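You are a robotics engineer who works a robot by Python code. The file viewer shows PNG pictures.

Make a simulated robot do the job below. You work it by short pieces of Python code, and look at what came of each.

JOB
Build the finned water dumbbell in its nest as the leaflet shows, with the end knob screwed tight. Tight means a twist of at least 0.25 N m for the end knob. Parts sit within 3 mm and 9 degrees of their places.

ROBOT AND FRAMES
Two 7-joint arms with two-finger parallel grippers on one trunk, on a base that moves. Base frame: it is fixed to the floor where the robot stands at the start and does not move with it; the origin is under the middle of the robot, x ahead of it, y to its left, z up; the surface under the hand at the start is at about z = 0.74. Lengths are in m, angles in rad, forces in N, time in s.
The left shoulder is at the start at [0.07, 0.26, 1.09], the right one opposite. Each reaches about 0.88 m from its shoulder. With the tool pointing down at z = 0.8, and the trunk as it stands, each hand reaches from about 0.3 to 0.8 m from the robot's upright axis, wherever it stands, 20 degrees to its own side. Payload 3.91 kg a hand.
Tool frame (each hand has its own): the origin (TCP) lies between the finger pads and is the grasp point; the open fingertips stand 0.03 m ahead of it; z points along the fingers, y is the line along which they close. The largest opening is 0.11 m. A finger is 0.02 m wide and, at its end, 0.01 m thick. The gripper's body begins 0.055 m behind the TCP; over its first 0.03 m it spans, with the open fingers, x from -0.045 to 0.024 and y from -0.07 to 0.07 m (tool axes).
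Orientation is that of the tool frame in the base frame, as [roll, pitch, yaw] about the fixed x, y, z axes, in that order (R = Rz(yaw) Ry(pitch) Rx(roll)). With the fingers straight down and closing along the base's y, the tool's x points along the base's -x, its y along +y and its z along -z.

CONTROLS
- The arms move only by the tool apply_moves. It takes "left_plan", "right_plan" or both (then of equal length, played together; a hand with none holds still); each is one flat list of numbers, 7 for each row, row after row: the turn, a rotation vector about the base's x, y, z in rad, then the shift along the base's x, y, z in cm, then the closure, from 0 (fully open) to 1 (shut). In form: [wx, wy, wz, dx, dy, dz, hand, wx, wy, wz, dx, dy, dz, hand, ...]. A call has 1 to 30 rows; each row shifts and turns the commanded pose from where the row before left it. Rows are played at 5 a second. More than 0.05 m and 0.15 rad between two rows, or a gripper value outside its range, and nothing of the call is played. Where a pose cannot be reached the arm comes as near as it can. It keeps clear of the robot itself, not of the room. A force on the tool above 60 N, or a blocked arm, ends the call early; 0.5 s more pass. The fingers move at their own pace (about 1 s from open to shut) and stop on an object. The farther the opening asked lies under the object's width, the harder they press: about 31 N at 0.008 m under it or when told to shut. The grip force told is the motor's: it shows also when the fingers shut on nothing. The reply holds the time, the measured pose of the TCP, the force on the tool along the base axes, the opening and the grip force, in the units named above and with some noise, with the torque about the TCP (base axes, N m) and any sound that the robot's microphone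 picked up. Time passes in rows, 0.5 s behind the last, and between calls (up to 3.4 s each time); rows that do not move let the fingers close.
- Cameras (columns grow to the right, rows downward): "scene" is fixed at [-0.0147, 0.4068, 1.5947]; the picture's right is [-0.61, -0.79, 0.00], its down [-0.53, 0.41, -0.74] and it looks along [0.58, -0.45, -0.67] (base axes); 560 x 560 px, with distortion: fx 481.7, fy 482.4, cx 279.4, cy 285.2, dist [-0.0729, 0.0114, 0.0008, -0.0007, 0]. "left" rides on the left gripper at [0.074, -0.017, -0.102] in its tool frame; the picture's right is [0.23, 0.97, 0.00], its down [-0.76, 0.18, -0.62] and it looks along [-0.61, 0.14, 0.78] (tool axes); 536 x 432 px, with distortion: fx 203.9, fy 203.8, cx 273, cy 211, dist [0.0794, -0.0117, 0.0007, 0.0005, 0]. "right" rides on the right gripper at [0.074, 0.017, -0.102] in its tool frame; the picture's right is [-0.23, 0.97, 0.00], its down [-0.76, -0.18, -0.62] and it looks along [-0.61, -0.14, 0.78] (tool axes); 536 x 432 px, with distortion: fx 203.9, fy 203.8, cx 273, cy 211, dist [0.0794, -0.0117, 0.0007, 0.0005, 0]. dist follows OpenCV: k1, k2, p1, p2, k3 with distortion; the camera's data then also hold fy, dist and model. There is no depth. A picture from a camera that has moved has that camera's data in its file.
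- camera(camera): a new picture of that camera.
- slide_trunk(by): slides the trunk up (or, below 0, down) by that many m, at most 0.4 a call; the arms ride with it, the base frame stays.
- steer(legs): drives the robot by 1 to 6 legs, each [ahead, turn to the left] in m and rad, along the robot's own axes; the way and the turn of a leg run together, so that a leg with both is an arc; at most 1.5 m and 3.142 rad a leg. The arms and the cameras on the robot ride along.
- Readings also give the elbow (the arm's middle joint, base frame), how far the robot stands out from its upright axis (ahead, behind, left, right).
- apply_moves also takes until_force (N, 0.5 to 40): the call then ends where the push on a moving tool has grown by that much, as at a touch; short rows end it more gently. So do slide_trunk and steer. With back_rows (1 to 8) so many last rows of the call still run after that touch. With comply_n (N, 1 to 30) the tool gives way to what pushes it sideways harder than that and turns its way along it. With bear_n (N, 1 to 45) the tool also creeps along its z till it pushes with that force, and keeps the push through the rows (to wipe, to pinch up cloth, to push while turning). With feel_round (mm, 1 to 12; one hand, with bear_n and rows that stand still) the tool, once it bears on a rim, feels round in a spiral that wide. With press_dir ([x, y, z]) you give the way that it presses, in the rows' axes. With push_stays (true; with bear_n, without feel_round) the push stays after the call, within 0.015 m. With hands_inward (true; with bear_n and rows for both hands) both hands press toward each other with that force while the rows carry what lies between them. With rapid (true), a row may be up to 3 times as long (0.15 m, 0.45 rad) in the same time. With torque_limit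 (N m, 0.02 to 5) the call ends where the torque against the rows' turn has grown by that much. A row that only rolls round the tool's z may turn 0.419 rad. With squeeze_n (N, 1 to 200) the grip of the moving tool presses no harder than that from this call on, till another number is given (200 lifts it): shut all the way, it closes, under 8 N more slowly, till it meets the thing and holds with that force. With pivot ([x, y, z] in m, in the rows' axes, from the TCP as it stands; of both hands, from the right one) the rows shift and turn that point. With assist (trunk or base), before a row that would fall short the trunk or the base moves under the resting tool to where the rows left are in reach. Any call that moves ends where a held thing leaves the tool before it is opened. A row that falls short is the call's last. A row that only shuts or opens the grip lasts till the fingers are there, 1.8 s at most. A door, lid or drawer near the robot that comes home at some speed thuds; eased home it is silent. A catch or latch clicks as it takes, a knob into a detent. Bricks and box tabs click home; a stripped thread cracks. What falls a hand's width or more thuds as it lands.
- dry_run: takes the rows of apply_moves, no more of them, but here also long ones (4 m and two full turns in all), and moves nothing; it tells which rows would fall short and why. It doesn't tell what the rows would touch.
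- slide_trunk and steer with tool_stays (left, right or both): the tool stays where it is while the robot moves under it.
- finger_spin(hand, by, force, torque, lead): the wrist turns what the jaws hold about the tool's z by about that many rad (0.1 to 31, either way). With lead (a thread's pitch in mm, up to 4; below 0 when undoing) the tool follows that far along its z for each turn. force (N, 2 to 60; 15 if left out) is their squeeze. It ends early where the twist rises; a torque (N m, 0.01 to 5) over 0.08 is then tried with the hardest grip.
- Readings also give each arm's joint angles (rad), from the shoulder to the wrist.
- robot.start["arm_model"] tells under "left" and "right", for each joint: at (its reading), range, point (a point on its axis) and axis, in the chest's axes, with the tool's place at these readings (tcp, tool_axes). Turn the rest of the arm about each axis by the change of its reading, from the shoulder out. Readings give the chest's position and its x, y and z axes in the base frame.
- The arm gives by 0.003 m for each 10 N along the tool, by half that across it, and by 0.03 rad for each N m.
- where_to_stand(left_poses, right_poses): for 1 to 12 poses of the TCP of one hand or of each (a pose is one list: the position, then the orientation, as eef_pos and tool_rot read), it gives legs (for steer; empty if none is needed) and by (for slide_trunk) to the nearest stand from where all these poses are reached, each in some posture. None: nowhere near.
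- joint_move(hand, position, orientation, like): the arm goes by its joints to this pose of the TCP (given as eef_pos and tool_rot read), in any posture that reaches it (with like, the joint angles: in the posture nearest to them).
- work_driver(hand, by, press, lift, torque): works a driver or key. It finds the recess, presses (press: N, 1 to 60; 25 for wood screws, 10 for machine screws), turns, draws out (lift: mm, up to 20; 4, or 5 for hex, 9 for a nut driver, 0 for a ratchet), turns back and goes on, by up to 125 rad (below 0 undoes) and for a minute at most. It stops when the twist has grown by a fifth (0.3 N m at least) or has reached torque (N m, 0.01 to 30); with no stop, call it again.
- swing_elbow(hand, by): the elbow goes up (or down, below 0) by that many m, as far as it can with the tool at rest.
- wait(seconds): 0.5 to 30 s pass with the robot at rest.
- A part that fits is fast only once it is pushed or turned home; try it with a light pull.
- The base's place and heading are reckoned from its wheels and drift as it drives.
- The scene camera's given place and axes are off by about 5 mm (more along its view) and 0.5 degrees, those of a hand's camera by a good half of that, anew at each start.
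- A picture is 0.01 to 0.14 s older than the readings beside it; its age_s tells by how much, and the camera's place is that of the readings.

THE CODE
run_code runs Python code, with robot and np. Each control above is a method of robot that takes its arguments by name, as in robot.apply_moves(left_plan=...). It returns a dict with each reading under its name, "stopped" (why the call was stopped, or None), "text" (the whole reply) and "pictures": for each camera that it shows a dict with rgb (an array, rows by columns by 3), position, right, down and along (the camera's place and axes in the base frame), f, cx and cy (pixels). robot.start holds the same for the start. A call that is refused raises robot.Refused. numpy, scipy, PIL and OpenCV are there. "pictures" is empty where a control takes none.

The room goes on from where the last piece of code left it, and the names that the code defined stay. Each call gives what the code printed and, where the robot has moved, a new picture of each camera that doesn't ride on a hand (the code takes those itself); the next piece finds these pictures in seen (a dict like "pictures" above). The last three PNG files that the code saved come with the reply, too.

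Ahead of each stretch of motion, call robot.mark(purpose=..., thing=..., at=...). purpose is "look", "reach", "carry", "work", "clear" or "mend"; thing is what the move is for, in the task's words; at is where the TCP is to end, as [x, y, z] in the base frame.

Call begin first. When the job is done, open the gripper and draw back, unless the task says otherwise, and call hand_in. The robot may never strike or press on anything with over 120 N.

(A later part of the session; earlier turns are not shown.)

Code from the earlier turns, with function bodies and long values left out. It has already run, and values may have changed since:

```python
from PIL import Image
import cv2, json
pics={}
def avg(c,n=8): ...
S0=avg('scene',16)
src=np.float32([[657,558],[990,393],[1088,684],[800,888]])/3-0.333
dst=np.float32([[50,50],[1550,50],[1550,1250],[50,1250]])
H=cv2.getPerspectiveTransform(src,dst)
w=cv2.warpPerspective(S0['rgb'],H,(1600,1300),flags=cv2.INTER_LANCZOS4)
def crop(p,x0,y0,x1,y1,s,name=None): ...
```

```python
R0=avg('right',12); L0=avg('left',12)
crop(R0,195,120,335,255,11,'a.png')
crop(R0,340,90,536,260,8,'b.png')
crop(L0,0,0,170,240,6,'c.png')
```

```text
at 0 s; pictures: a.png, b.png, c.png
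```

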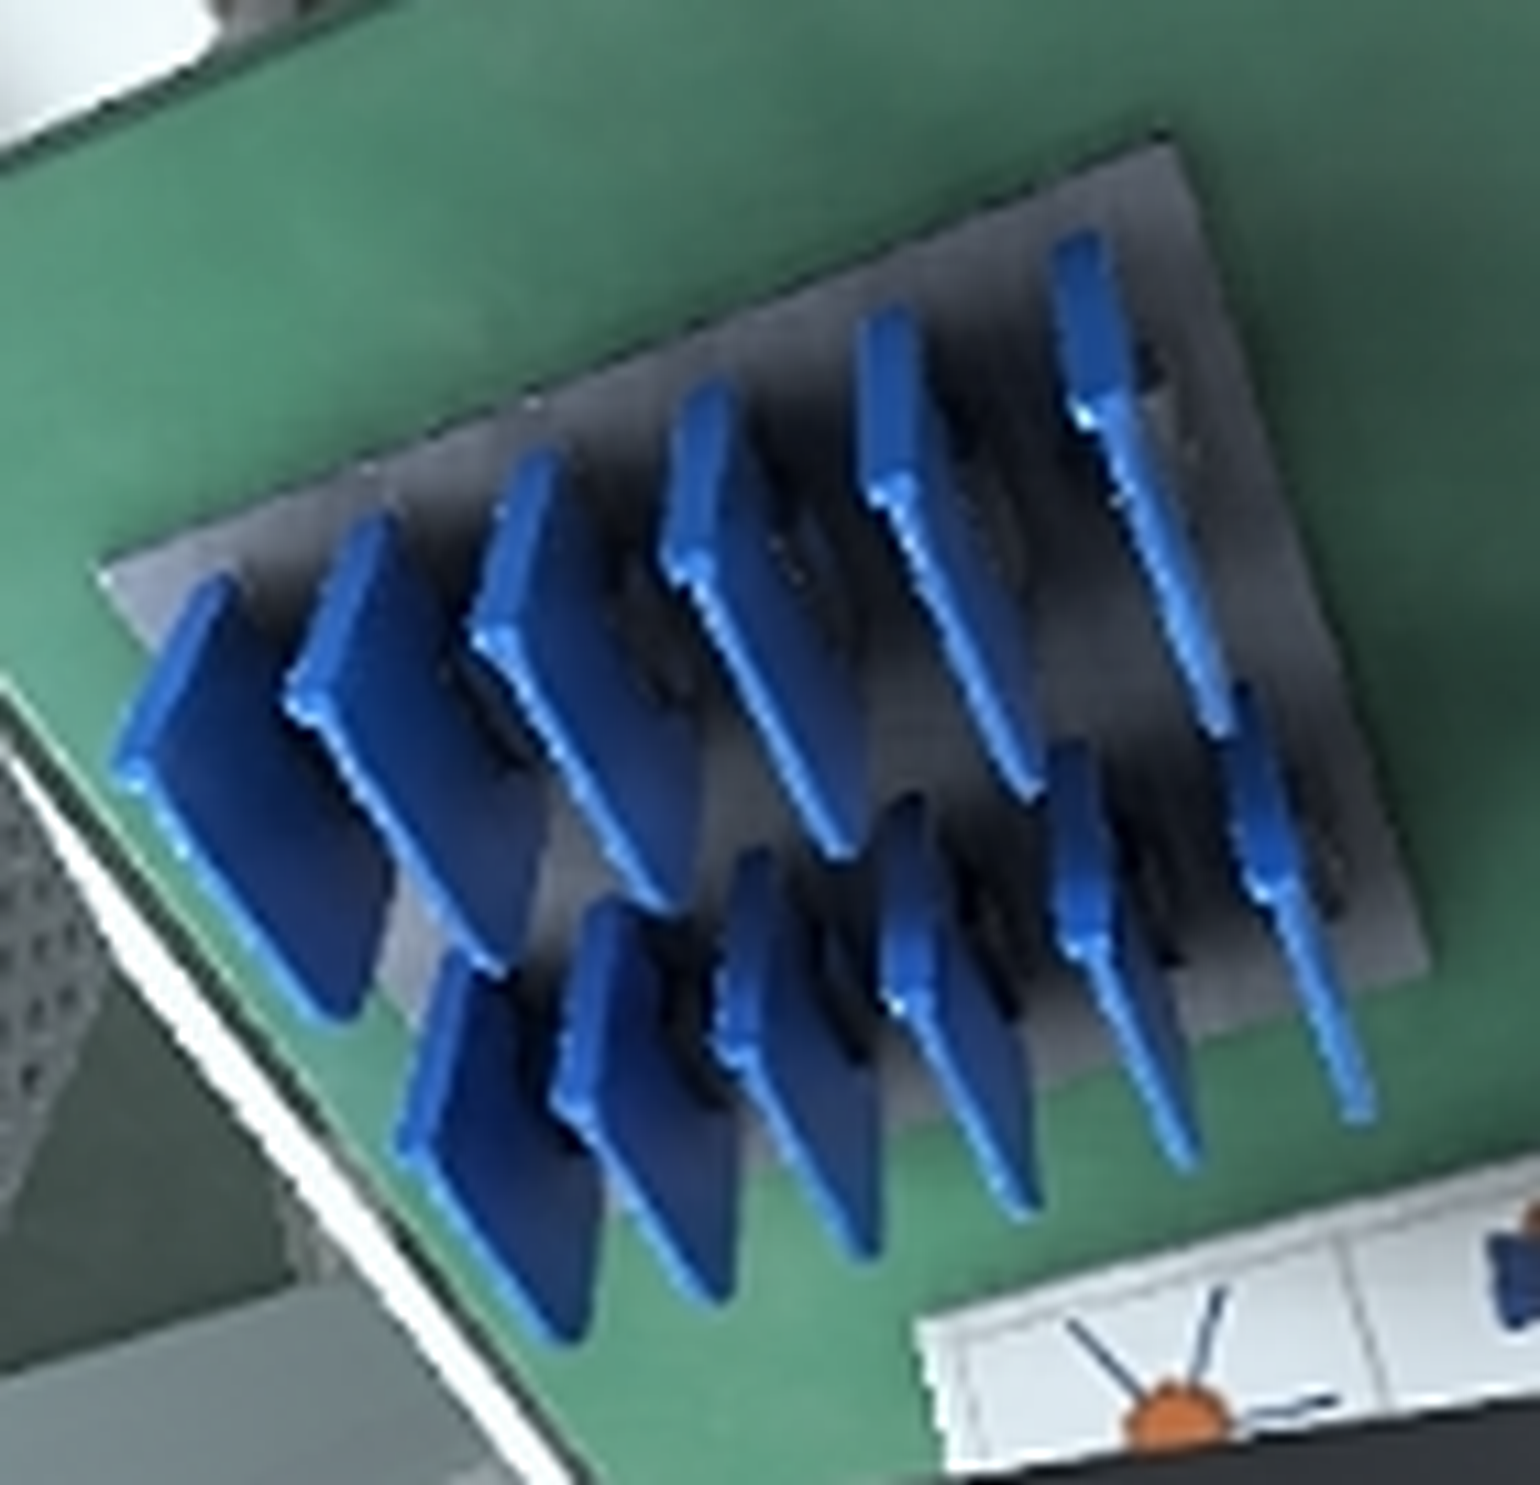

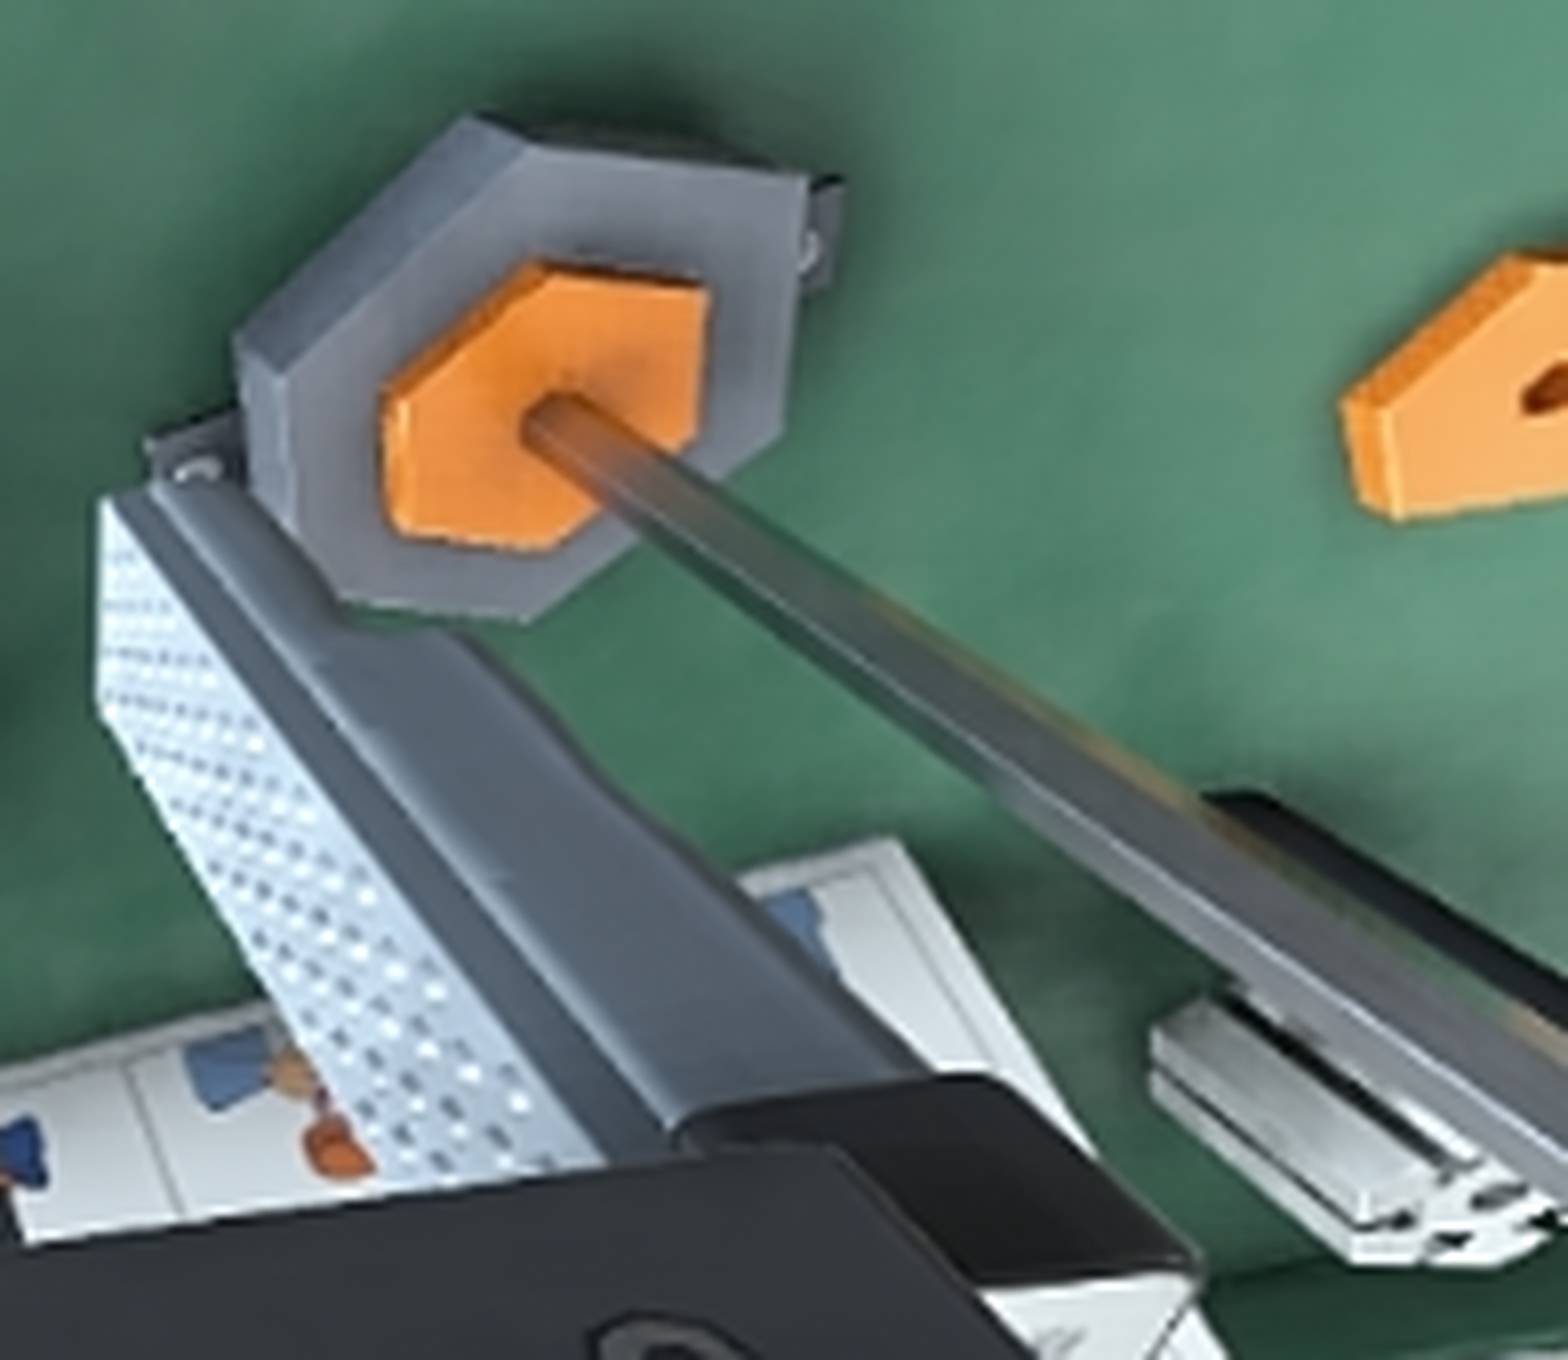

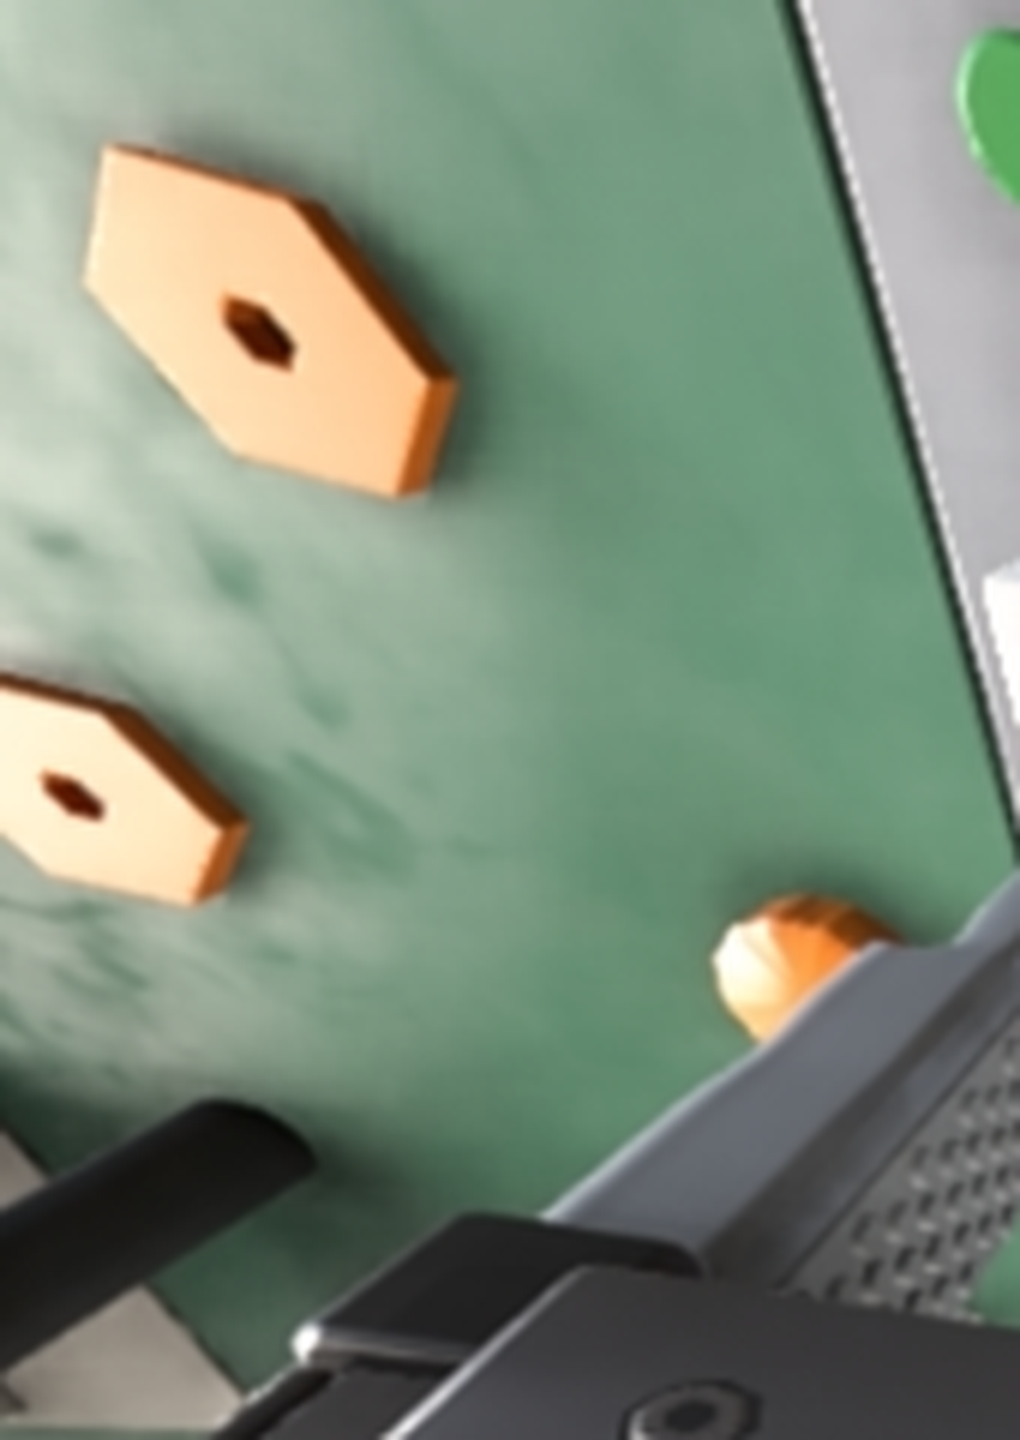

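```python
from scipy.spatial.transform import Rotation as Rot
from scipy.optimize import least_squares
np.set_printoptions(precision=4,suppress=True,linewidth=160)
def camR(p):
    R=np.array([p['right'],p['down'],p['along']],float)
    u,_,vt=np.linalg.svd(R); return u@vt
def K(p): return np.array([[p['f'],0,p['cx']],[0,p.get('fy',p['f']),p['cy']],[0,0,1.]])
def proj(p,X):
    X=np.atleast_2d(np.array(X,float))
    c=(X-p['position'])@camR(p).T
    x=c[:,0]/c[:,2]; y=c[:,1]/c[:,2]
    k1,k2,p1,p2,k3=p['dist']; r2=x*x+y*y
    d=1+k1*r2+k2*r2**2+k3*r2**3
    xd=x*d+2*p1*x*y+p2*(r2+2*x*x); yd=y*d+p1*(r2+2*y*y)+2*p2*x*y
    return np.c_[p['f']*xd+p['cx'],p.get('fy',p['f'])*yd+p['cy']]
def ray(p,uv):
    uv=np.array(uv,float).reshape(-1,1,2)
    n=cv2.undistortPointsIter(uv,K(p),np.array(p['dist'],float),None,None,(3,100,1e-10)).reshape(-1,2)
    d=np.c_[n,np.ones(len(n))]@camR(p)
    return d/np.linalg.norm(d,axis=1)[:,None]
def onz(p,uv,z):
    d=ray(p,uv); t=(z-p['position'][2])/d[:,2]
    return p['position']+d*t[:,None]
def tri(*obs):
    A=np.zeros((3,3)); b=np.zeros(3); L=[]
    for p,uv in obs:
        d=ray(p,uv)[0]; M=np.eye(3)-np.outer(d,d); A+=M; b+=M@p['position']; L.append((M,p['position']))
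    X=np.linalg.solve(A,b)
    return X,[round(float(np.linalg.norm(M@(X-o))),4) for M,o in L]
def cp(x0,y0,s):
    return lambda *a: np.array([[x0+(u)/s-0.5,y0+(v)/s-0.5] for u,v in a])
sb=cp(320,180,9); rb=cp(340,90,8); sc=cp(160,315,9); lc=cp(0,0,6); sa=cp(115,250,11); ra=cp(195,120,11)
# base disc corners
s_pts=sb((172,1040),(295,1015),(387,1075),(378,1152),(260,1182),(155,1120))
print(onz(S0,s_pts,0.78))
r_pts=rb((552,278),(708,290),(697,440),(548,550),(408,533),(403,402))
print(onz(R0,r_pts,0.78))
for i in range(6):
    j=np.argmin(np.linalg.norm(onz(R0,r_pts,0.78)-onz(S0,s_pts[i],0.78),axis=1))
    print(i,j,tri((S0,s_pts[i]),(R0,r_pts[j])))
print('nest')
s_pts=sb((107,1020),(305,978),(465,1078),(445,1215),(243,1262),(73,1155))
r_pts=rb((532,147),(808,175),(783,432),(527,620),(305,585),(285,375))
for i in range(6):
    j=np.argmin(np.linalg.norm(onz(R0,r_pts,0.77)-onz(S0,s_pts[i],0.77),axis=1))
    print(i,j,tri((S0,s_pts[i]),(R0,r_pts[j])))
print('disc holes')
print(tri((S0,sc((927,747))),(L0,lc((258,333)))))
print(tri((S0,sc((912,200))),(L0,lc((73,795)))))
print('rack corners')
print(tri((S0,sb((828,1008))),(R0,ra((1168,143)))))
print(tri((S0,sb((1195,655))),(R0,ra((98,573)))))
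print(tri((S0,sb((275,710))),(R0,ra((1432,968)))))
print('T tops')
for s,r in zip([(880,768),(945,708),(1008,650),(1068,595),(1127,540),(1183,490),(586,615),(650,563),(715,512),(778,460),(838,408),(897,358)],[(1100,410),(892,490),(688,567),(497,638),(312,705),(133,775),(1270,888),(1085,945),(912,1003),(742,1055),(575,1105),(415,1155)]):
    print(tri((S0,sb(s)),(R0,ra(r))))
```

```text
[[ 0.5736 -0.2365  0.78  ]
 [ 0.56   -0.2701  0.78  ]
 [ 0.5275 -0.2732  0.78  ]
 [ 0.508  -0.2502  0.78  ]
 [ 0.5193 -0.2175  0.78  ]
 [ 0.5536 -0.2115  0.78  ]]
[[ 0.5105 -0.2542  0.78  ]
 [ 0.5212 -0.2231  0.78  ]
 [ 0.5555 -0.2175  0.78  ]
 [ 0.5756 -0.2437  0.78  ]
 [ 0.5632 -0.2751  0.78  ]
 [ 0.5304 -0.2802  0.78  ]]
0 3 (array([ 0.5782, -0.2409,  0.7746]), [0.0006, 0.0006])
1 4 (array([ 0.5641, -0.2737,  0.7762]), [0.0011, 0.0011])
2 5 (array([ 0.5322, -0.278 ,  0.7745]), [0.0008, 0.0008])
3 0 (array([ 0.5109, -0.2529,  0.7769]), [0.0008, 0.0008])
4 1 (array([ 0.5226, -0.2208,  0.7759]), [0.0005, 0.0005])
5 2 (array([ 0.5573, -0.215 ,  0.7756]), [0.0005, 0.0005])
nest
0 3 (array([ 0.6011, -0.2383,  0.767 ]), [0.0008, 0.0008])
1 4 (array([ 0.5774, -0.2922,  0.7691]), [0.0003, 0.0003])
2 5 (array([ 0.523 , -0.3006,  0.7667]), [0.0007, 0.0007])
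3 0 (array([ 0.4872, -0.2568,  0.7683]), [0.0004, 0.0004])
4 1 (array([ 0.5075, -0.2021,  0.7684]), [0.0007, 0.0007])
5 2 (array([ 0.5645, -0.193 ,  0.7693]), [0.0003, 0.0003])
disc holes
(array([0.4592, 0.0813, 0.7637]), [0.0013, 0.0013])
(array([ 0.5903, -0.0112,  0.7669]), [0.0007, 0.0007])
rack corners
(array([ 0.4947, -0.4299,  0.7381]), [0.001, 0.001])
(array([ 0.5323, -0.6561,  0.7354]), [0.0015, 0.0015])
(array([ 0.6931, -0.3972,  0.7391]), [0.0, 0.0])
T tops
(array([ 0.5095, -0.4502,  0.8086]), [0.0011, 0.0011])
(array([ 0.5153, -0.486 ,  0.809 ]), [0.0012, 0.0012])
(array([ 0.5216, -0.523 ,  0.8084]), [0.0013, 0.0013])
(array([ 0.5277, -0.5593,  0.8079]), [0.0014, 0.0014])
(array([ 0.5334, -0.5956,  0.8082]), [0.0017, 0.0017])
(array([ 0.5409, -0.6337,  0.8059]), [0.0013, 0.0013])
(array([ 0.6094, -0.4346,  0.8098]), [0.0005, 0.0005])
(array([ 0.6163, -0.4708,  0.808 ]), [0.0006, 0.0006])
(array([ 0.6223, -0.5064,  0.8079]), [0.0001, 0.0001])
(array([ 0.6282, -0.5427,  0.8077]), [0.0005, 0.0005])
(array([ 0.635 , -0.58  ,  0.8068]), [0.0011, 0.0011])
(array([ 0.6415, -0.617 ,  0.8064]), [0.0015, 0.0015])
at 0 s; pictures: none, as the robot has not moved
```

```python
crop(R0,476,10,536,170,9,'a.png')
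# disc corners
dA=sc((905,103),(1020,145),(1030,240),(918,302),(802,260),(795,160))
dB=sc((1420,384),(1527,461),(1500,568),(1366,600),(1260,518),(1290,410))
dC=sc((912,628),(1043,674),(1063,792),(943,874),(808,825),(792,706))
def hexfit(P):
    c=P.mean(0); d=P[:,:2]-c[:2]; r=np.linalg.norm(d,axis=1)
    a=np.angle(np.mean(np.exp(6j*np.arctan2(d[:,1],d[:,0]))))/6
    return c,r.mean(),np.degrees(a)
for z in (0.75,0.76):
  for d in (dA,dB,dC): print(hexfit(onz(S0,d,z)))
print(hexfit(onz(S0,sb((172,1040),(295,1015),(387,1075),(378,1152),(260,1182),(155,1120)),0.7757)))
print(hexfit(onz(S0,s_pts,0.768)))
lC=lc((108,148),(293,200),(430,380),(398,497),(235,453),(85,280))
for i in range(6):
    j=np.argmin(np.linalg.norm(onz(L0,lC,0.76)-onz(S0,dC[i],0.76),axis=1))
    print(i,j,tri((S0,dC[i]),(L0,lC[j])))
# rod top
ax=np.array([0.544,-0.247])
def zon(p,uv,xy):
    d=ray(p,uv)[0]; t=np.dot(xy-p['position'][:2],d[:2])/np.dot(d[:2],d[:2]); return p['position']+t*d
for q in [(402,100),(390,190),(275,1095)]: print(zon(S0,sb(q),ax))
hubA=sa((310,563),(440,612),(420,735),(263,793),(133,738),(158,622))
hubB=sa((948,188),(1066,240),(1040,335),(897,387),(782,328),(808,233))
for z in (0.80,0.81,0.82): print(hexfit(onz(S0,hubA,z)),hexfit(onz(S0,hubB,z)))
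print('hubB right', tri((S0,sa((922,287))),(R0,rb((1497,1195)))))
```

```text
(array([ 0.6034, -0.0199,  0.75  ]), np.float64(0.034078141331318486), np.float64(27.389714239789964))
(array([ 0.4558, -0.0572,  0.75  ]), np.float64(0.034105514405361435), np.float64(7.297284163114221))
(array([0.4654, 0.0771, 0.75  ]), np.float64(0.033863995516417895), np.float64(-29.60291970471867))
(array([ 0.5961, -0.0149,  0.76  ]), np.float64(0.033674706486624316), np.float64(27.389714239789935))
(array([ 0.4502, -0.0517,  0.76  ]), np.float64(0.033701755503912835), np.float64(7.297284163114245))
(array([0.4598, 0.081 , 0.76  ]), np.float64(0.033463095841782906), np.float64(-29.60291970471868))
(array([ 0.5433, -0.2466,  0.7757]), np.float64(0.03359192496664378), np.float64(8.850939598065022))
(array([ 0.5434, -0.2472,  0.768 ]), np.float64(0.05692057515678123), np.float64(8.215422104018222))
0 4 (array([0.4874, 0.0649, 0.7636]), [0.0007, 0.0007])
1 5 (array([0.4591, 0.0481, 0.7624]), [0.0008, 0.0008])
2 0 (array([0.4325, 0.0628, 0.76  ]), [0.0011, 0.0011])
3 1 (array([0.4314, 0.0974, 0.7612]), [0.0014, 0.0014])
4 2 (array([0.4588, 0.1147, 0.7637]), [0.0013, 0.0013])
5 3 (array([0.4863, 0.0997, 0.7655]), [0.0014, 0.0014])
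[ 0.5449 -0.2462  1.0855]
[ 0.545  -0.2462  1.0619]
[ 0.5437 -0.2472  0.7755]
(array([0.8028, 0.1793, 0.8   ]), np.float64(0.03478542413694346), np.float64(25.056269876445747)) (array([0.8283, 0.0076, 0.8   ]), np.float64(0.03418730935001634), np.float64(19.492931595314797))
(array([0.7925, 0.1821, 0.81  ]), np.float64(0.034347706455592715), np.float64(25.056269876445704)) (array([0.8177, 0.0126, 0.81  ]), np.float64(0.03375711796521681), np.float64(19.49293159531484))
(array([0.7822, 0.185 , 0.82  ]), np.float64(0.03390998877424199), np.float64(25.056269876445633)) (array([0.8071, 0.0176, 0.82  ]), np.float64(0.033326926580417346), np.float64(19.4929315953149))
hubB right (array([0.821 , 0.0119, 0.8086]), [0.0017, 0.0017])
at 0 s; pictures: a.png
```

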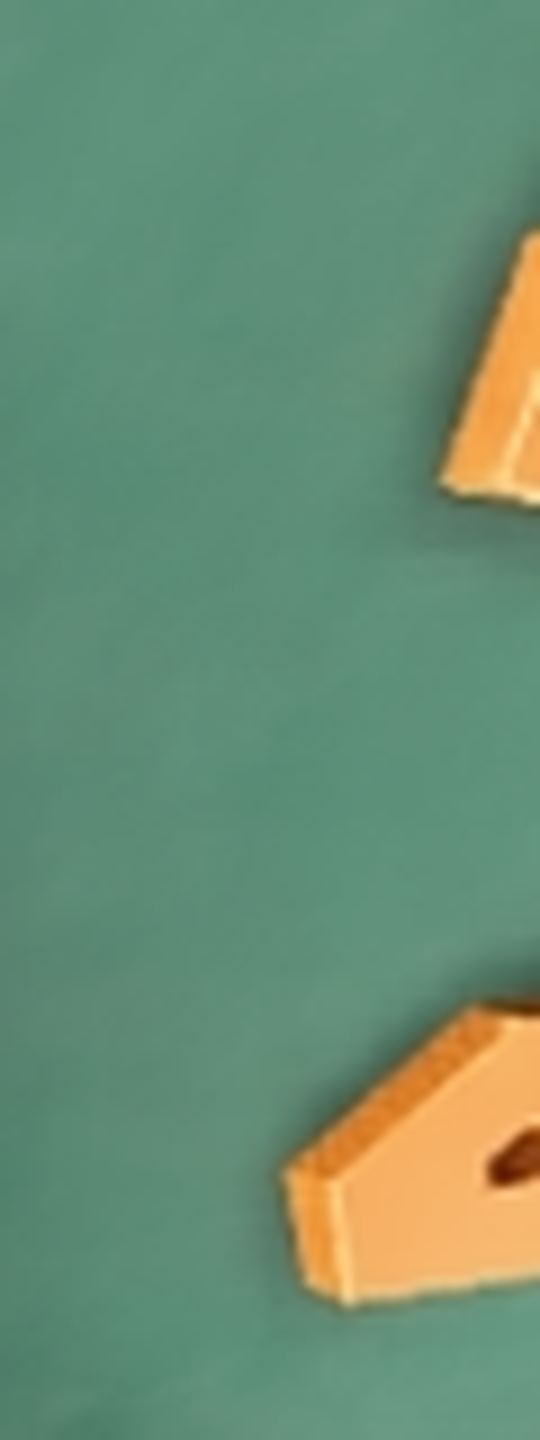

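```python
rc=cp(476,10,9)
for q in rc((508,1020),(335,1180),(350,1302)):
    j=np.argmin(np.linalg.norm(onz(S0,dA,0.76)-onz(R0,q,0.76),axis=1)); print(tri((S0,dA[j]),(R0,q)))
q=rc((505,485))[0]
j=np.argmin(np.linalg.norm(onz(S0,dB,0.76)-onz(R0,q,0.76),axis=1)); print(tri((S0,dB[j]),(R0,q)))
X=tri((S0,dB[j]),(R0,q))[0]; print('bottom',zon(R0,rc((440,487)),X[:2]))
X=onz(S0,dC[3],0.76)[0]; print(X, zon(S0,sc((943,895)),X[:2]))
X=onz(L0,lC[3],0.762)[0]; print(X, zon(L0,lc((425,493)),X[:2]))
# table corners
print('table', onz(S0,np.array([[780,1475],[1440,775],[265,935],[1075,605]])/3-0.33,0.739))
print('leaflet', onz(S0,np.array([[800,888],[1088,684]])/3-0.33,0.739))
# grip
print('grip bottom front',onz(S0,sa((1318,668)),0.739), 'sides',onz(S0,sa((1243,635),(1388,625)),0.739))
gb=onz(S0,sa((1243,632),(1388,625)),0.739).mean(0); print(gb,zon(S0,sa((1280,218)),gb[:2]))
print(onz(S0,sa((1200,225),(1362,215),(1280,218),(1248,218),(1312,218)),0.85))
print('knob',onz(S0,sc((115,535),(352,515)),0.765),onz(S0,sc((230,662)),0.739))
print('hub bottom',[zon(S0,sa(q),onz(S0,hubA[3],0.809)[0,:2]) for q in [(263,793),(325,1012)]])
import time
```

```text
(array([ 0.5752, -0.0368,  0.7485]), [0.0003, 0.0003])
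(array([ 0.6021, -0.0539,  0.75  ]), [0.0005, 0.0005])
(array([ 0.6329, -0.039 ,  0.7501]), [0.0006, 0.0006])
(array([ 0.4761, -0.0835,  0.7505]), [0.0001, 0.0001])
bottom [ 0.4768 -0.0837  0.7397]
[0.4308 0.098  0.76  ] [0.4309 0.0982 0.7516]
[0.4887 0.0958 0.762 ] [0.4888 0.0958 0.7533]
table [[ 0.3121  0.1973  0.739 ]
 [ 0.4666 -0.6936  0.739 ]
 [ 0.9464  0.2685  0.739 ]
 [ 0.8907 -0.626   0.739 ]]
leaflet [[ 0.7162 -0.1202  0.739 ]
 [ 0.777  -0.5311  0.739 ]]
grip bottom front [[ 0.7232 -0.0255  0.739 ]] sides [[ 0.7425 -0.0179  0.739 ]
 [ 0.7248 -0.0459  0.739 ]]
[ 0.7341 -0.0322  0.739 ] [ 0.734  -0.0323  0.8622]
[[ 0.7551 -0.0246  0.85  ]
 [ 0.7363 -0.0542  0.85  ]
 [ 0.7464 -0.0396  0.85  ]
 [ 0.7507 -0.0341  0.85  ]
 [ 0.7421 -0.0451  0.85  ]]
knob [[0.6233 0.1999 0.765 ]
 [0.5939 0.1521 0.765 ]] [[0.5932 0.1899 0.739 ]]
hub bottom [array([0.7657, 0.2009, 0.809 ]), array([0.7658, 0.201 , 0.7413])]
at 0 s; pictures: none, as the robot has not moved
```

```python
AM=robot.start['arm_model']
CH=np.array([0.0007,-0.0002,1.0915])
def fk(h,q,ch=None):
    ch=CH if ch is None else ch
    m=AM[h]; R=np.eye(3); t=np.zeros(3); P=[];A=[]
    for i in range(7):
        a=np.array(m['axis'][i]); a=a/np.linalg.norm(a); p=np.array(m['point'][i])
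        P.append(R@p+t+ch); A.append(R@a)
        Ri=Rot.from_rotvec(a*(q[i]-m['at'][i])).as_matrix()
        t=R@(p-Ri@p)+t; R=R@Ri
    T=np.array(m['tool_axes']).T
    return R@np.array(m['tcp'])+t+ch, R@T, np.array(P), np.array(A)
for h in ('left','right'):
    p,R,P,A=fk(h,AM[h]['at']); print(p,R,P, np.linalg.norm(np.diff(P,axis=0),axis=1))
def overlay(p,x0,y0,x1,y1,s,lines,name,pts=()):
    im=np.array(crop(p,x0,y0,x1,y1,s))
    for L,col in lines:
        uv=(proj(p,L)-[x0,y0]+0.5)*s
        cv2.polylines(im,[np.round(uv*8).astype(np.int32)],False,col,1,cv2.LINE_AA,3)
    for L,col in pts:
        for uv in (proj(p,L)-[x0,y0]+0.5)*s:
            cv2.circle(im,tuple(np.round(uv*8).astype(int).tolist()),24,col,1,cv2.LINE_AA,3)
    Image.fromarray(im).save(name)
def circ(c,r,n=33,a0=0,R=np.eye(3)):
    t=np.linspace(0,2*np.pi,n)+a0
    return np.array(c)+np.c_[r*np.cos(t),r*np.sin(t),0*t]@R.T
p,R,P,A=fk('right',AM['right']['at'])
lines=[(P[3:],(255,0,0))]
for z in (-0.055,-0.085): lines.append((p+np.array([[-.045,-.07,z],[.024,-.07,z],[.024,.07,z],[-.045,.07,z],[-.045,-.07,z]])@R.T,(255,255,0)))
for z in (-0.11,-0.135,-0.19): lines.append((circ(p+R@[0,0,z],0.045,R=R),(0,255,0)))
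lines.append((circ(P[4],0.05),(0,255,255)))
overlay(S0,440,45,560,225,8,lines,'a.png',pts=[([R0['position']],(255,0,255)),([p],(255,0,255))])
p,R,P,A=fk('left',AM['left']['at'])
lines=[(P[3:],(255,0,0))]
for z in (-0.055,-0.085): lines.append((p+np.array([[-.045,-.07,z],[.024,-.07,z],[.024,.07,z],[-.045,.07,z],[-.045,-.07,z]])@R.T,(255,255,0)))
for z in (-0.11,-0.135,-0.19): lines.append((circ(p+R@[0,0,z],0.045,R=R),(0,255,0)))
overlay(S0,0,215,140,460,6,lines,'b.png',pts=[([L0['position']],(255,0,255)),([p],(255,0,255))])
r=robot.dry_run(right_plan=[0,0,1.0,10,0,-10,0]); print(r)
```

```text
[0.4391 0.4037 1.041 ] [[-1.      0.      0.0001]
 [ 0.      1.      0.    ]
 [-0.0001  0.     -1.    ]] [[0.0706 0.1876 1.0916]
 [0.0706 0.26   1.0916]
 [0.1046 0.3371 1.1676]
 [0.2128 0.5053 1.344 ]
 [0.4014 0.3764 1.2931]
 [0.4391 0.4037 1.231 ]
 [0.4391 0.4037 1.176 ]] [0.0724 0.1135 0.2667 0.234  0.0776 0.055 ]
[ 0.4251 -0.4698  1.0521] [[-1.      0.0008  0.0003]
 [ 0.0008  1.     -0.0001]
 [-0.0003 -0.0001 -1.    ]] [[ 0.0706 -0.188   1.0916]
 [ 0.0706 -0.2603  1.0916]
 [ 0.0951 -0.3426  1.1659]
 [ 0.1822 -0.5263  1.3385]
 [ 0.3943 -0.4335  1.3034]
 [ 0.425  -0.4698  1.2421]
 [ 0.425  -0.4698  1.1871]] [0.0723 0.1136 0.2667 0.2342 0.0776 0.055 ]
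{'stopped': None, 'text': 'every row is in reach', 'every row is in reach': '', 'pictures': {}}
at 0 s; pictures: scene, a.png, b.png
```

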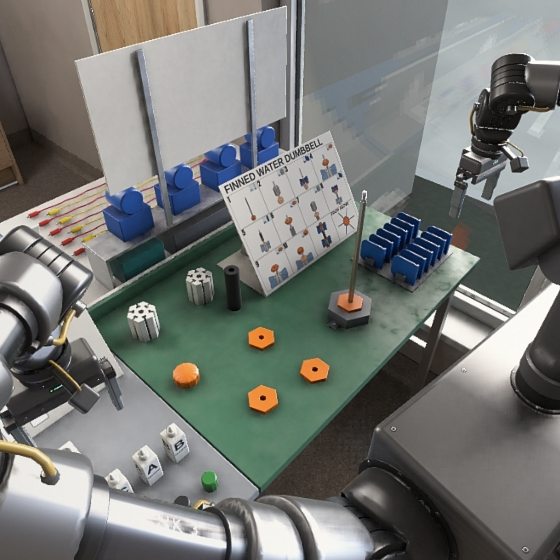

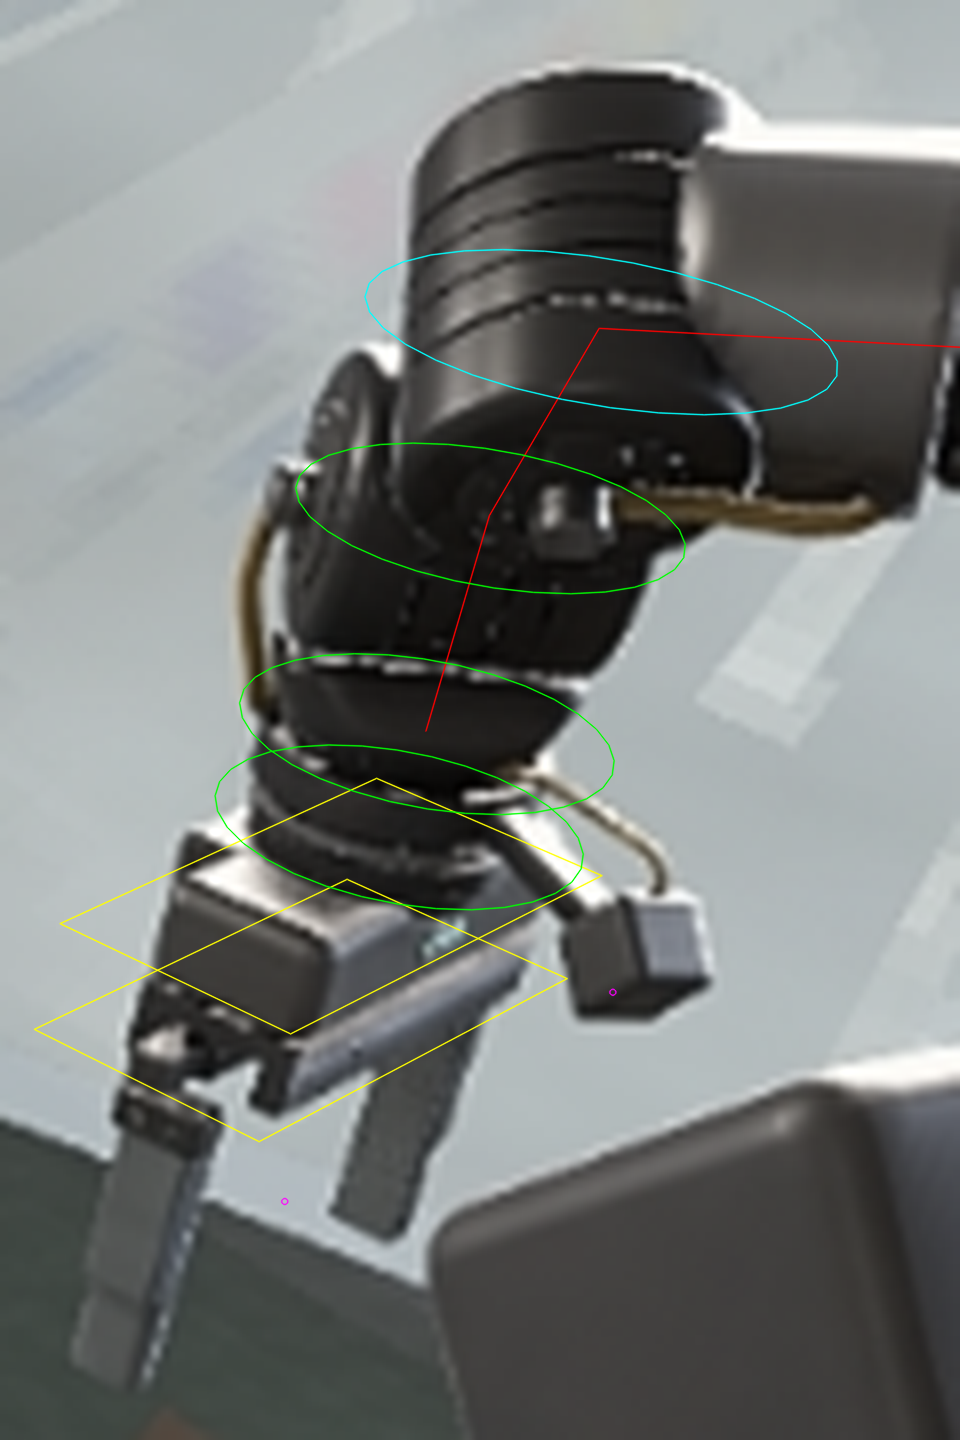

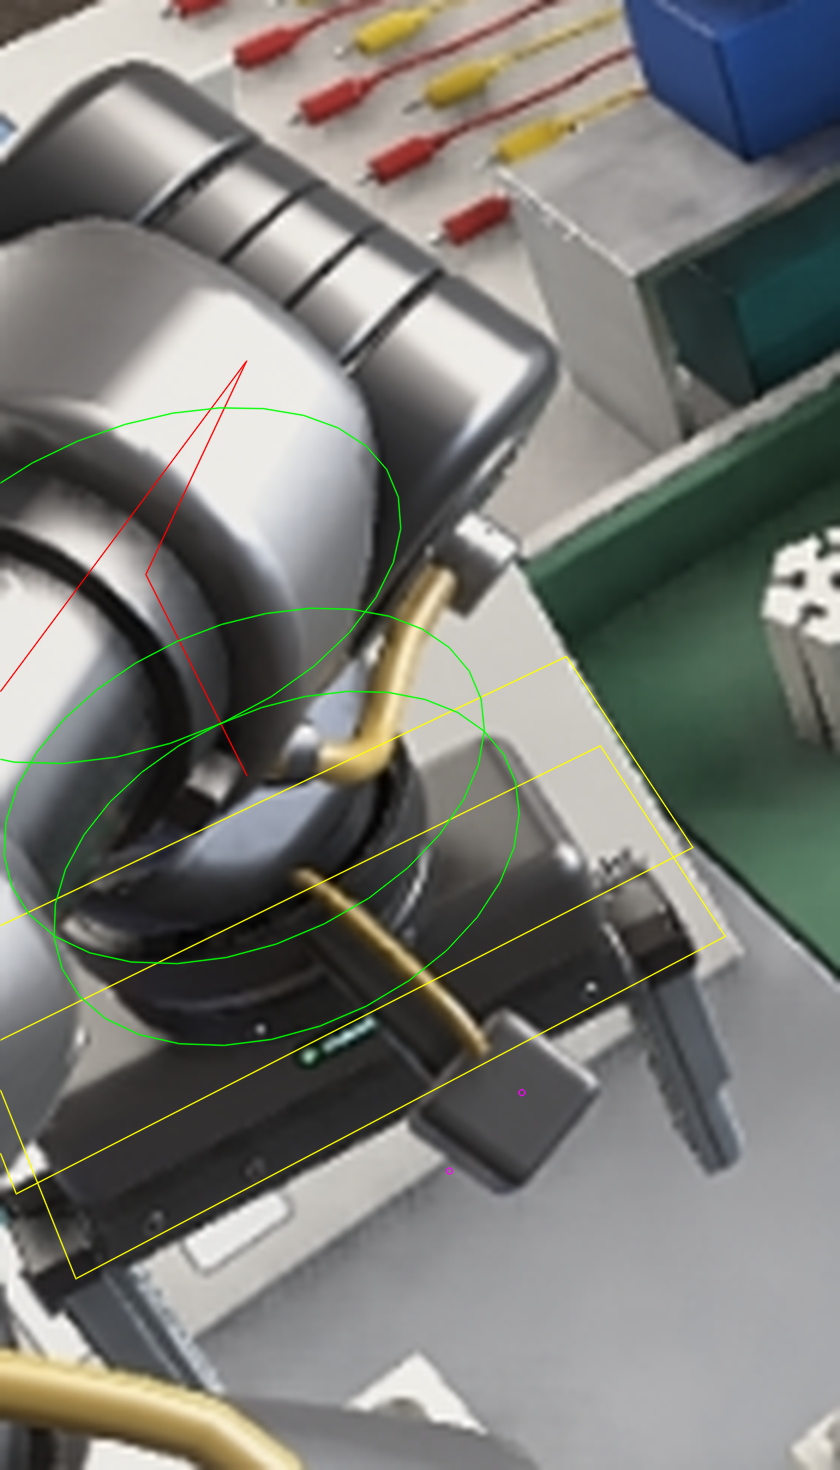

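```python
for i in range(5):
    r=robot.camera(camera='left'); p=r['pictures']['left']
    print(p['position'],p['right'],p['along'],r.get('left_eef_pos'),r.get('left_tool_rot'))
print(r['text'])
def Rtool(psi,alpha):
    # approach azimuth psi, tilt alpha from straight down; camera (tool +x) on the top/far side
    psi=np.radians(psi); a=np.radians(alpha)
    hdir=np.array([np.cos(psi),np.sin(psi),0]); up=np.array([0,0,1.])
    z=hdir*np.sin(a)-up*np.cos(a); x=hdir*np.cos(a)+up*np.sin(a); y=np.cross(z,x)
    return np.c_[x,y,z]
def ik(h,p,R,q0,ch=None,qref=None,wref=0.003):
    rg=np.array(AM[h]['range']); qref=np.array(q0) if qref is None else np.array(qref)
    def f(q):
        pp,RR,_,_=fk(h,q,ch)
        return np.r_[pp-p,0.3*Rot.from_matrix(RR@R.T).as_rotvec(),wref*(q-qref)*[1,1,1,1,1,1,0.1]]
    s=least_squares(f,np.clip(q0,rg[:,0]+0.021,rg[:,1]-0.021),bounds=(rg[:,0]+0.02,rg[:,1]-0.02))
    return s.x,np.linalg.norm(s.fun[:6])
ROD=np.array([0.5437,-0.2468])
qL=np.array(AM['left']['at']); qL[6]=-0.6
for nm,p,R in [('hubA -35',[0.79,0.185,0.78],Rtool(-35,55)),('hubA 25',[0.79,0.18,0.78],Rtool(25,55)),('rod top',[0.54,-0.243,1.135],Rtool(-51.5,55)),('rod bot',[0.54,-0.243,0.815],Rtool(-51.5,55)),
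   ('hubB',[0.815,0.016,0.78],Rtool(-40.5,55)),('grip',[0.733,-0.03,0.83],Rtool(-51.5,55)),('rodtop grip',[0.54,-0.243,1.19],Rtool(-51.5,55)),
   ('dA',[0.589,-0.011,0.767],Rtool(-32.6,55)),('dB',[0.4455,-0.0437,0.767],Rtool(-52.7,55)),('dC',[0.4506,0.0855,0.767],Rtool(-29.6,55)),
   ('knob',[0.608,0.176,0.773],Rtool(0,0)),('knob rod',[0.5437,-0.2468,1.11],Rtool(-51.5,0))]:
    q,e=ik('left',np.array(p),R,qL); print(nm,q.round(2),round(e,4),fk('left',q)[2][3])
```

```text
[0.3652 0.3868 1.1414] [-0.2266  0.974   0.0004] [ 0.6067  0.1415 -0.7823] None None
[0.3652 0.3868 1.1414] [-0.2266  0.974   0.0004] [ 0.6067  0.1415 -0.7823] None None
[0.3652 0.3868 1.1414] [-0.2266  0.974   0.0004] [ 0.6067  0.1415 -0.7823] None None
[0.3652 0.3868 1.1414] [-0.2266  0.974   0.0004] [ 0.6067  0.1415 -0.7823] None None
[0.3652 0.3868 1.1414] [-0.2266  0.974   0.0004] [ 0.6067  0.1415 -0.7823] None None
taken
hubA -35 [-1.13  2.55  0.51  1.66  0.09 -0.12 -1.1 ] 0.1548 [0.3732 0.4599 1.2037]
hubA 25 [-1.13  2.55  0.7   1.79 -0.49 -0.59 -0.27] 0.2174 [0.3743 0.4557 1.208 ]
rod top [-1.13  2.55  1.51  2.12 -0.46 -0.19 -0.93] 0.2529 [0.3706 0.4467 1.2303]
rod bot [-1.13  2.55  0.96  2.24 -0.12 -0.32 -1.15] 0.3271 [0.3745 0.4513 1.2146]
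hubB [-1.13  2.55  0.71  1.77 -0.02 -0.14 -1.15] 0.2547 [0.3743 0.4556 1.2082]
grip [-1.13  2.55  0.8   1.87 -0.04 -0.11 -1.24] 0.2115 [0.3745 0.454  1.2104]
rodtop grip [-1.09  2.55  1.57  2.09 -0.51 -0.14 -0.89] 0.2555 [0.3641 0.4467 1.2436]
dA [-1.13  2.55  0.69  2.17 -0.05 -0.51 -1.04] 0.1937 [0.3742 0.456  1.2078]
dB [-1.13  2.55  0.66  2.38  0.05 -0.47 -1.31] 0.1837 [0.3741 0.4566 1.207 ]
dC [-1.13  2.55  0.49  2.44  0.1  -0.81 -1.12] 0.1234 [0.3731 0.4603 1.2034]
knob [-1.13  2.55  0.8   1.85 -0.75  0.16 -0.35] 0.133 [0.3745 0.454  1.2103]
knob rod [-1.05  2.55  1.55  2.06 -0.85  0.36 -0.69] 0.3728 [0.3579 0.4467 1.255 ]
at 0 s; pictures: none, as the robot has not moved
```

```python
rng=np.random.default_rng(0)
def iks(h,p,R,ch=None,n=12):
    rg=np.array(AM[h]['range']); out=[]
    for i in range(n):
        q0=rng.uniform(rg[:,0],rg[:,1])
        q,e=ik(h,np.array(p),R,q0,ch,wref=0.0003)
        if e<0.002: out.append(q)
    return out
for nm,p,R in [('hubA -35',[0.79,0.185,0.78],Rtool(-35,55)),('rod top',[0.54,-0.243,1.135],Rtool(-51.5,55)),('rod bot',[0.54,-0.243,0.815],Rtool(-51.5,55))]:
    print(nm)
    for q in iks('left',p,R): print('  ',q.round(2),fk('left',q)[2][3])
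def rpyR(e): return Rot.from_euler('xyz',e).as_matrix()
def Rrpy(R): return Rot.from_matrix(R).as_euler('xyz')
p0=np.array(robot.start['left_eef_pos']); R0l=rpyR(robot.start['left_tool_rot'])
for psi in (-35,25):
    Rt=Rtool(psi,55); w=Rot.from_matrix(Rt@R0l.T).as_rotvec(); print(w)
    print(robot.dry_run(left_plan=list(w)+list((np.array([0.79,0.185,0.78])-p0)*100)+[0])['text'])
```

```text
hubA -35
   [ 0.85  0.09  0.1   0.91 -0.84 -0.76 -2.98] [0.373  0.2952 0.8649]
   [ 0.83 -0.05  0.4   0.94 -0.76 -0.95  2.98] [0.3701 0.2514 0.8585]
   [ 0.91  0.26 -0.36  0.92 -0.82 -0.48 -2.6 ] [0.3793 0.3458 0.8881]
   [ 0.85  0.08  0.1   0.91 -0.84 -0.76 -2.98] [0.373  0.2951 0.8649]
   [ 1.07  0.42 -0.98  0.98 -0.64 -0.19 -2.14] [0.3913 0.3918 0.9371]
   [ 1.22  0.47 -1.39  1.02 -0.46 -0.06 -1.86] [0.4012 0.4058 0.9752]
   [ 1.33 -0.38  1.58  0.94  0.76 -0.95  0.75] [0.4229 0.148  1.0053]
   [ 1.11  0.44 -1.09  0.99 -0.6  -0.15 -2.07] [0.3937 0.3967 0.9466]
rod top
   [ 1.63 -0.35 -0.75  1.22 -1.45 -0.74 -1.24] [0.416  0.1089 1.1362]
   [ 2.52 -0.31 -2.21  1.46 -0.21  0.07 -0.27] [0.2922 0.1202 1.3663]
   [ 2.2  -0.19 -1.71  1.41 -0.74 -0.08 -0.65] [0.3696 0.1592 1.3027]
rod bot
   [ 1.22 -0.14 -1.54  1.42 -0.53 -0.73 -1.51] [0.4194 0.1779 0.9663]
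   [ 1.01 -0.15 -1.27  1.41 -0.57 -0.84 -1.84] [0.3889 0.1749 0.903 ]
[-1.1896  0.3735  2.2848]
left hand would fall short: row 1 (row 1: joint 1, 7 at its end (1 is at the shoulder); short by 0.349 m and 1.85 rad; another posture of the arm reaches the last pose; with assist the robot looks for a place from which the rows are in reach)
[ 1.2648  0.282  -2.43  ]
left hand would fall short: row 1 (row 1: joint 2, 5 at its end (1 is at the shoulder); short by 0.386 m and 2.164 rad; another posture of the arm reaches the last pose; with assist the robot looks for a place from which the rows are in reach)
at 0 s; pictures: scene
```

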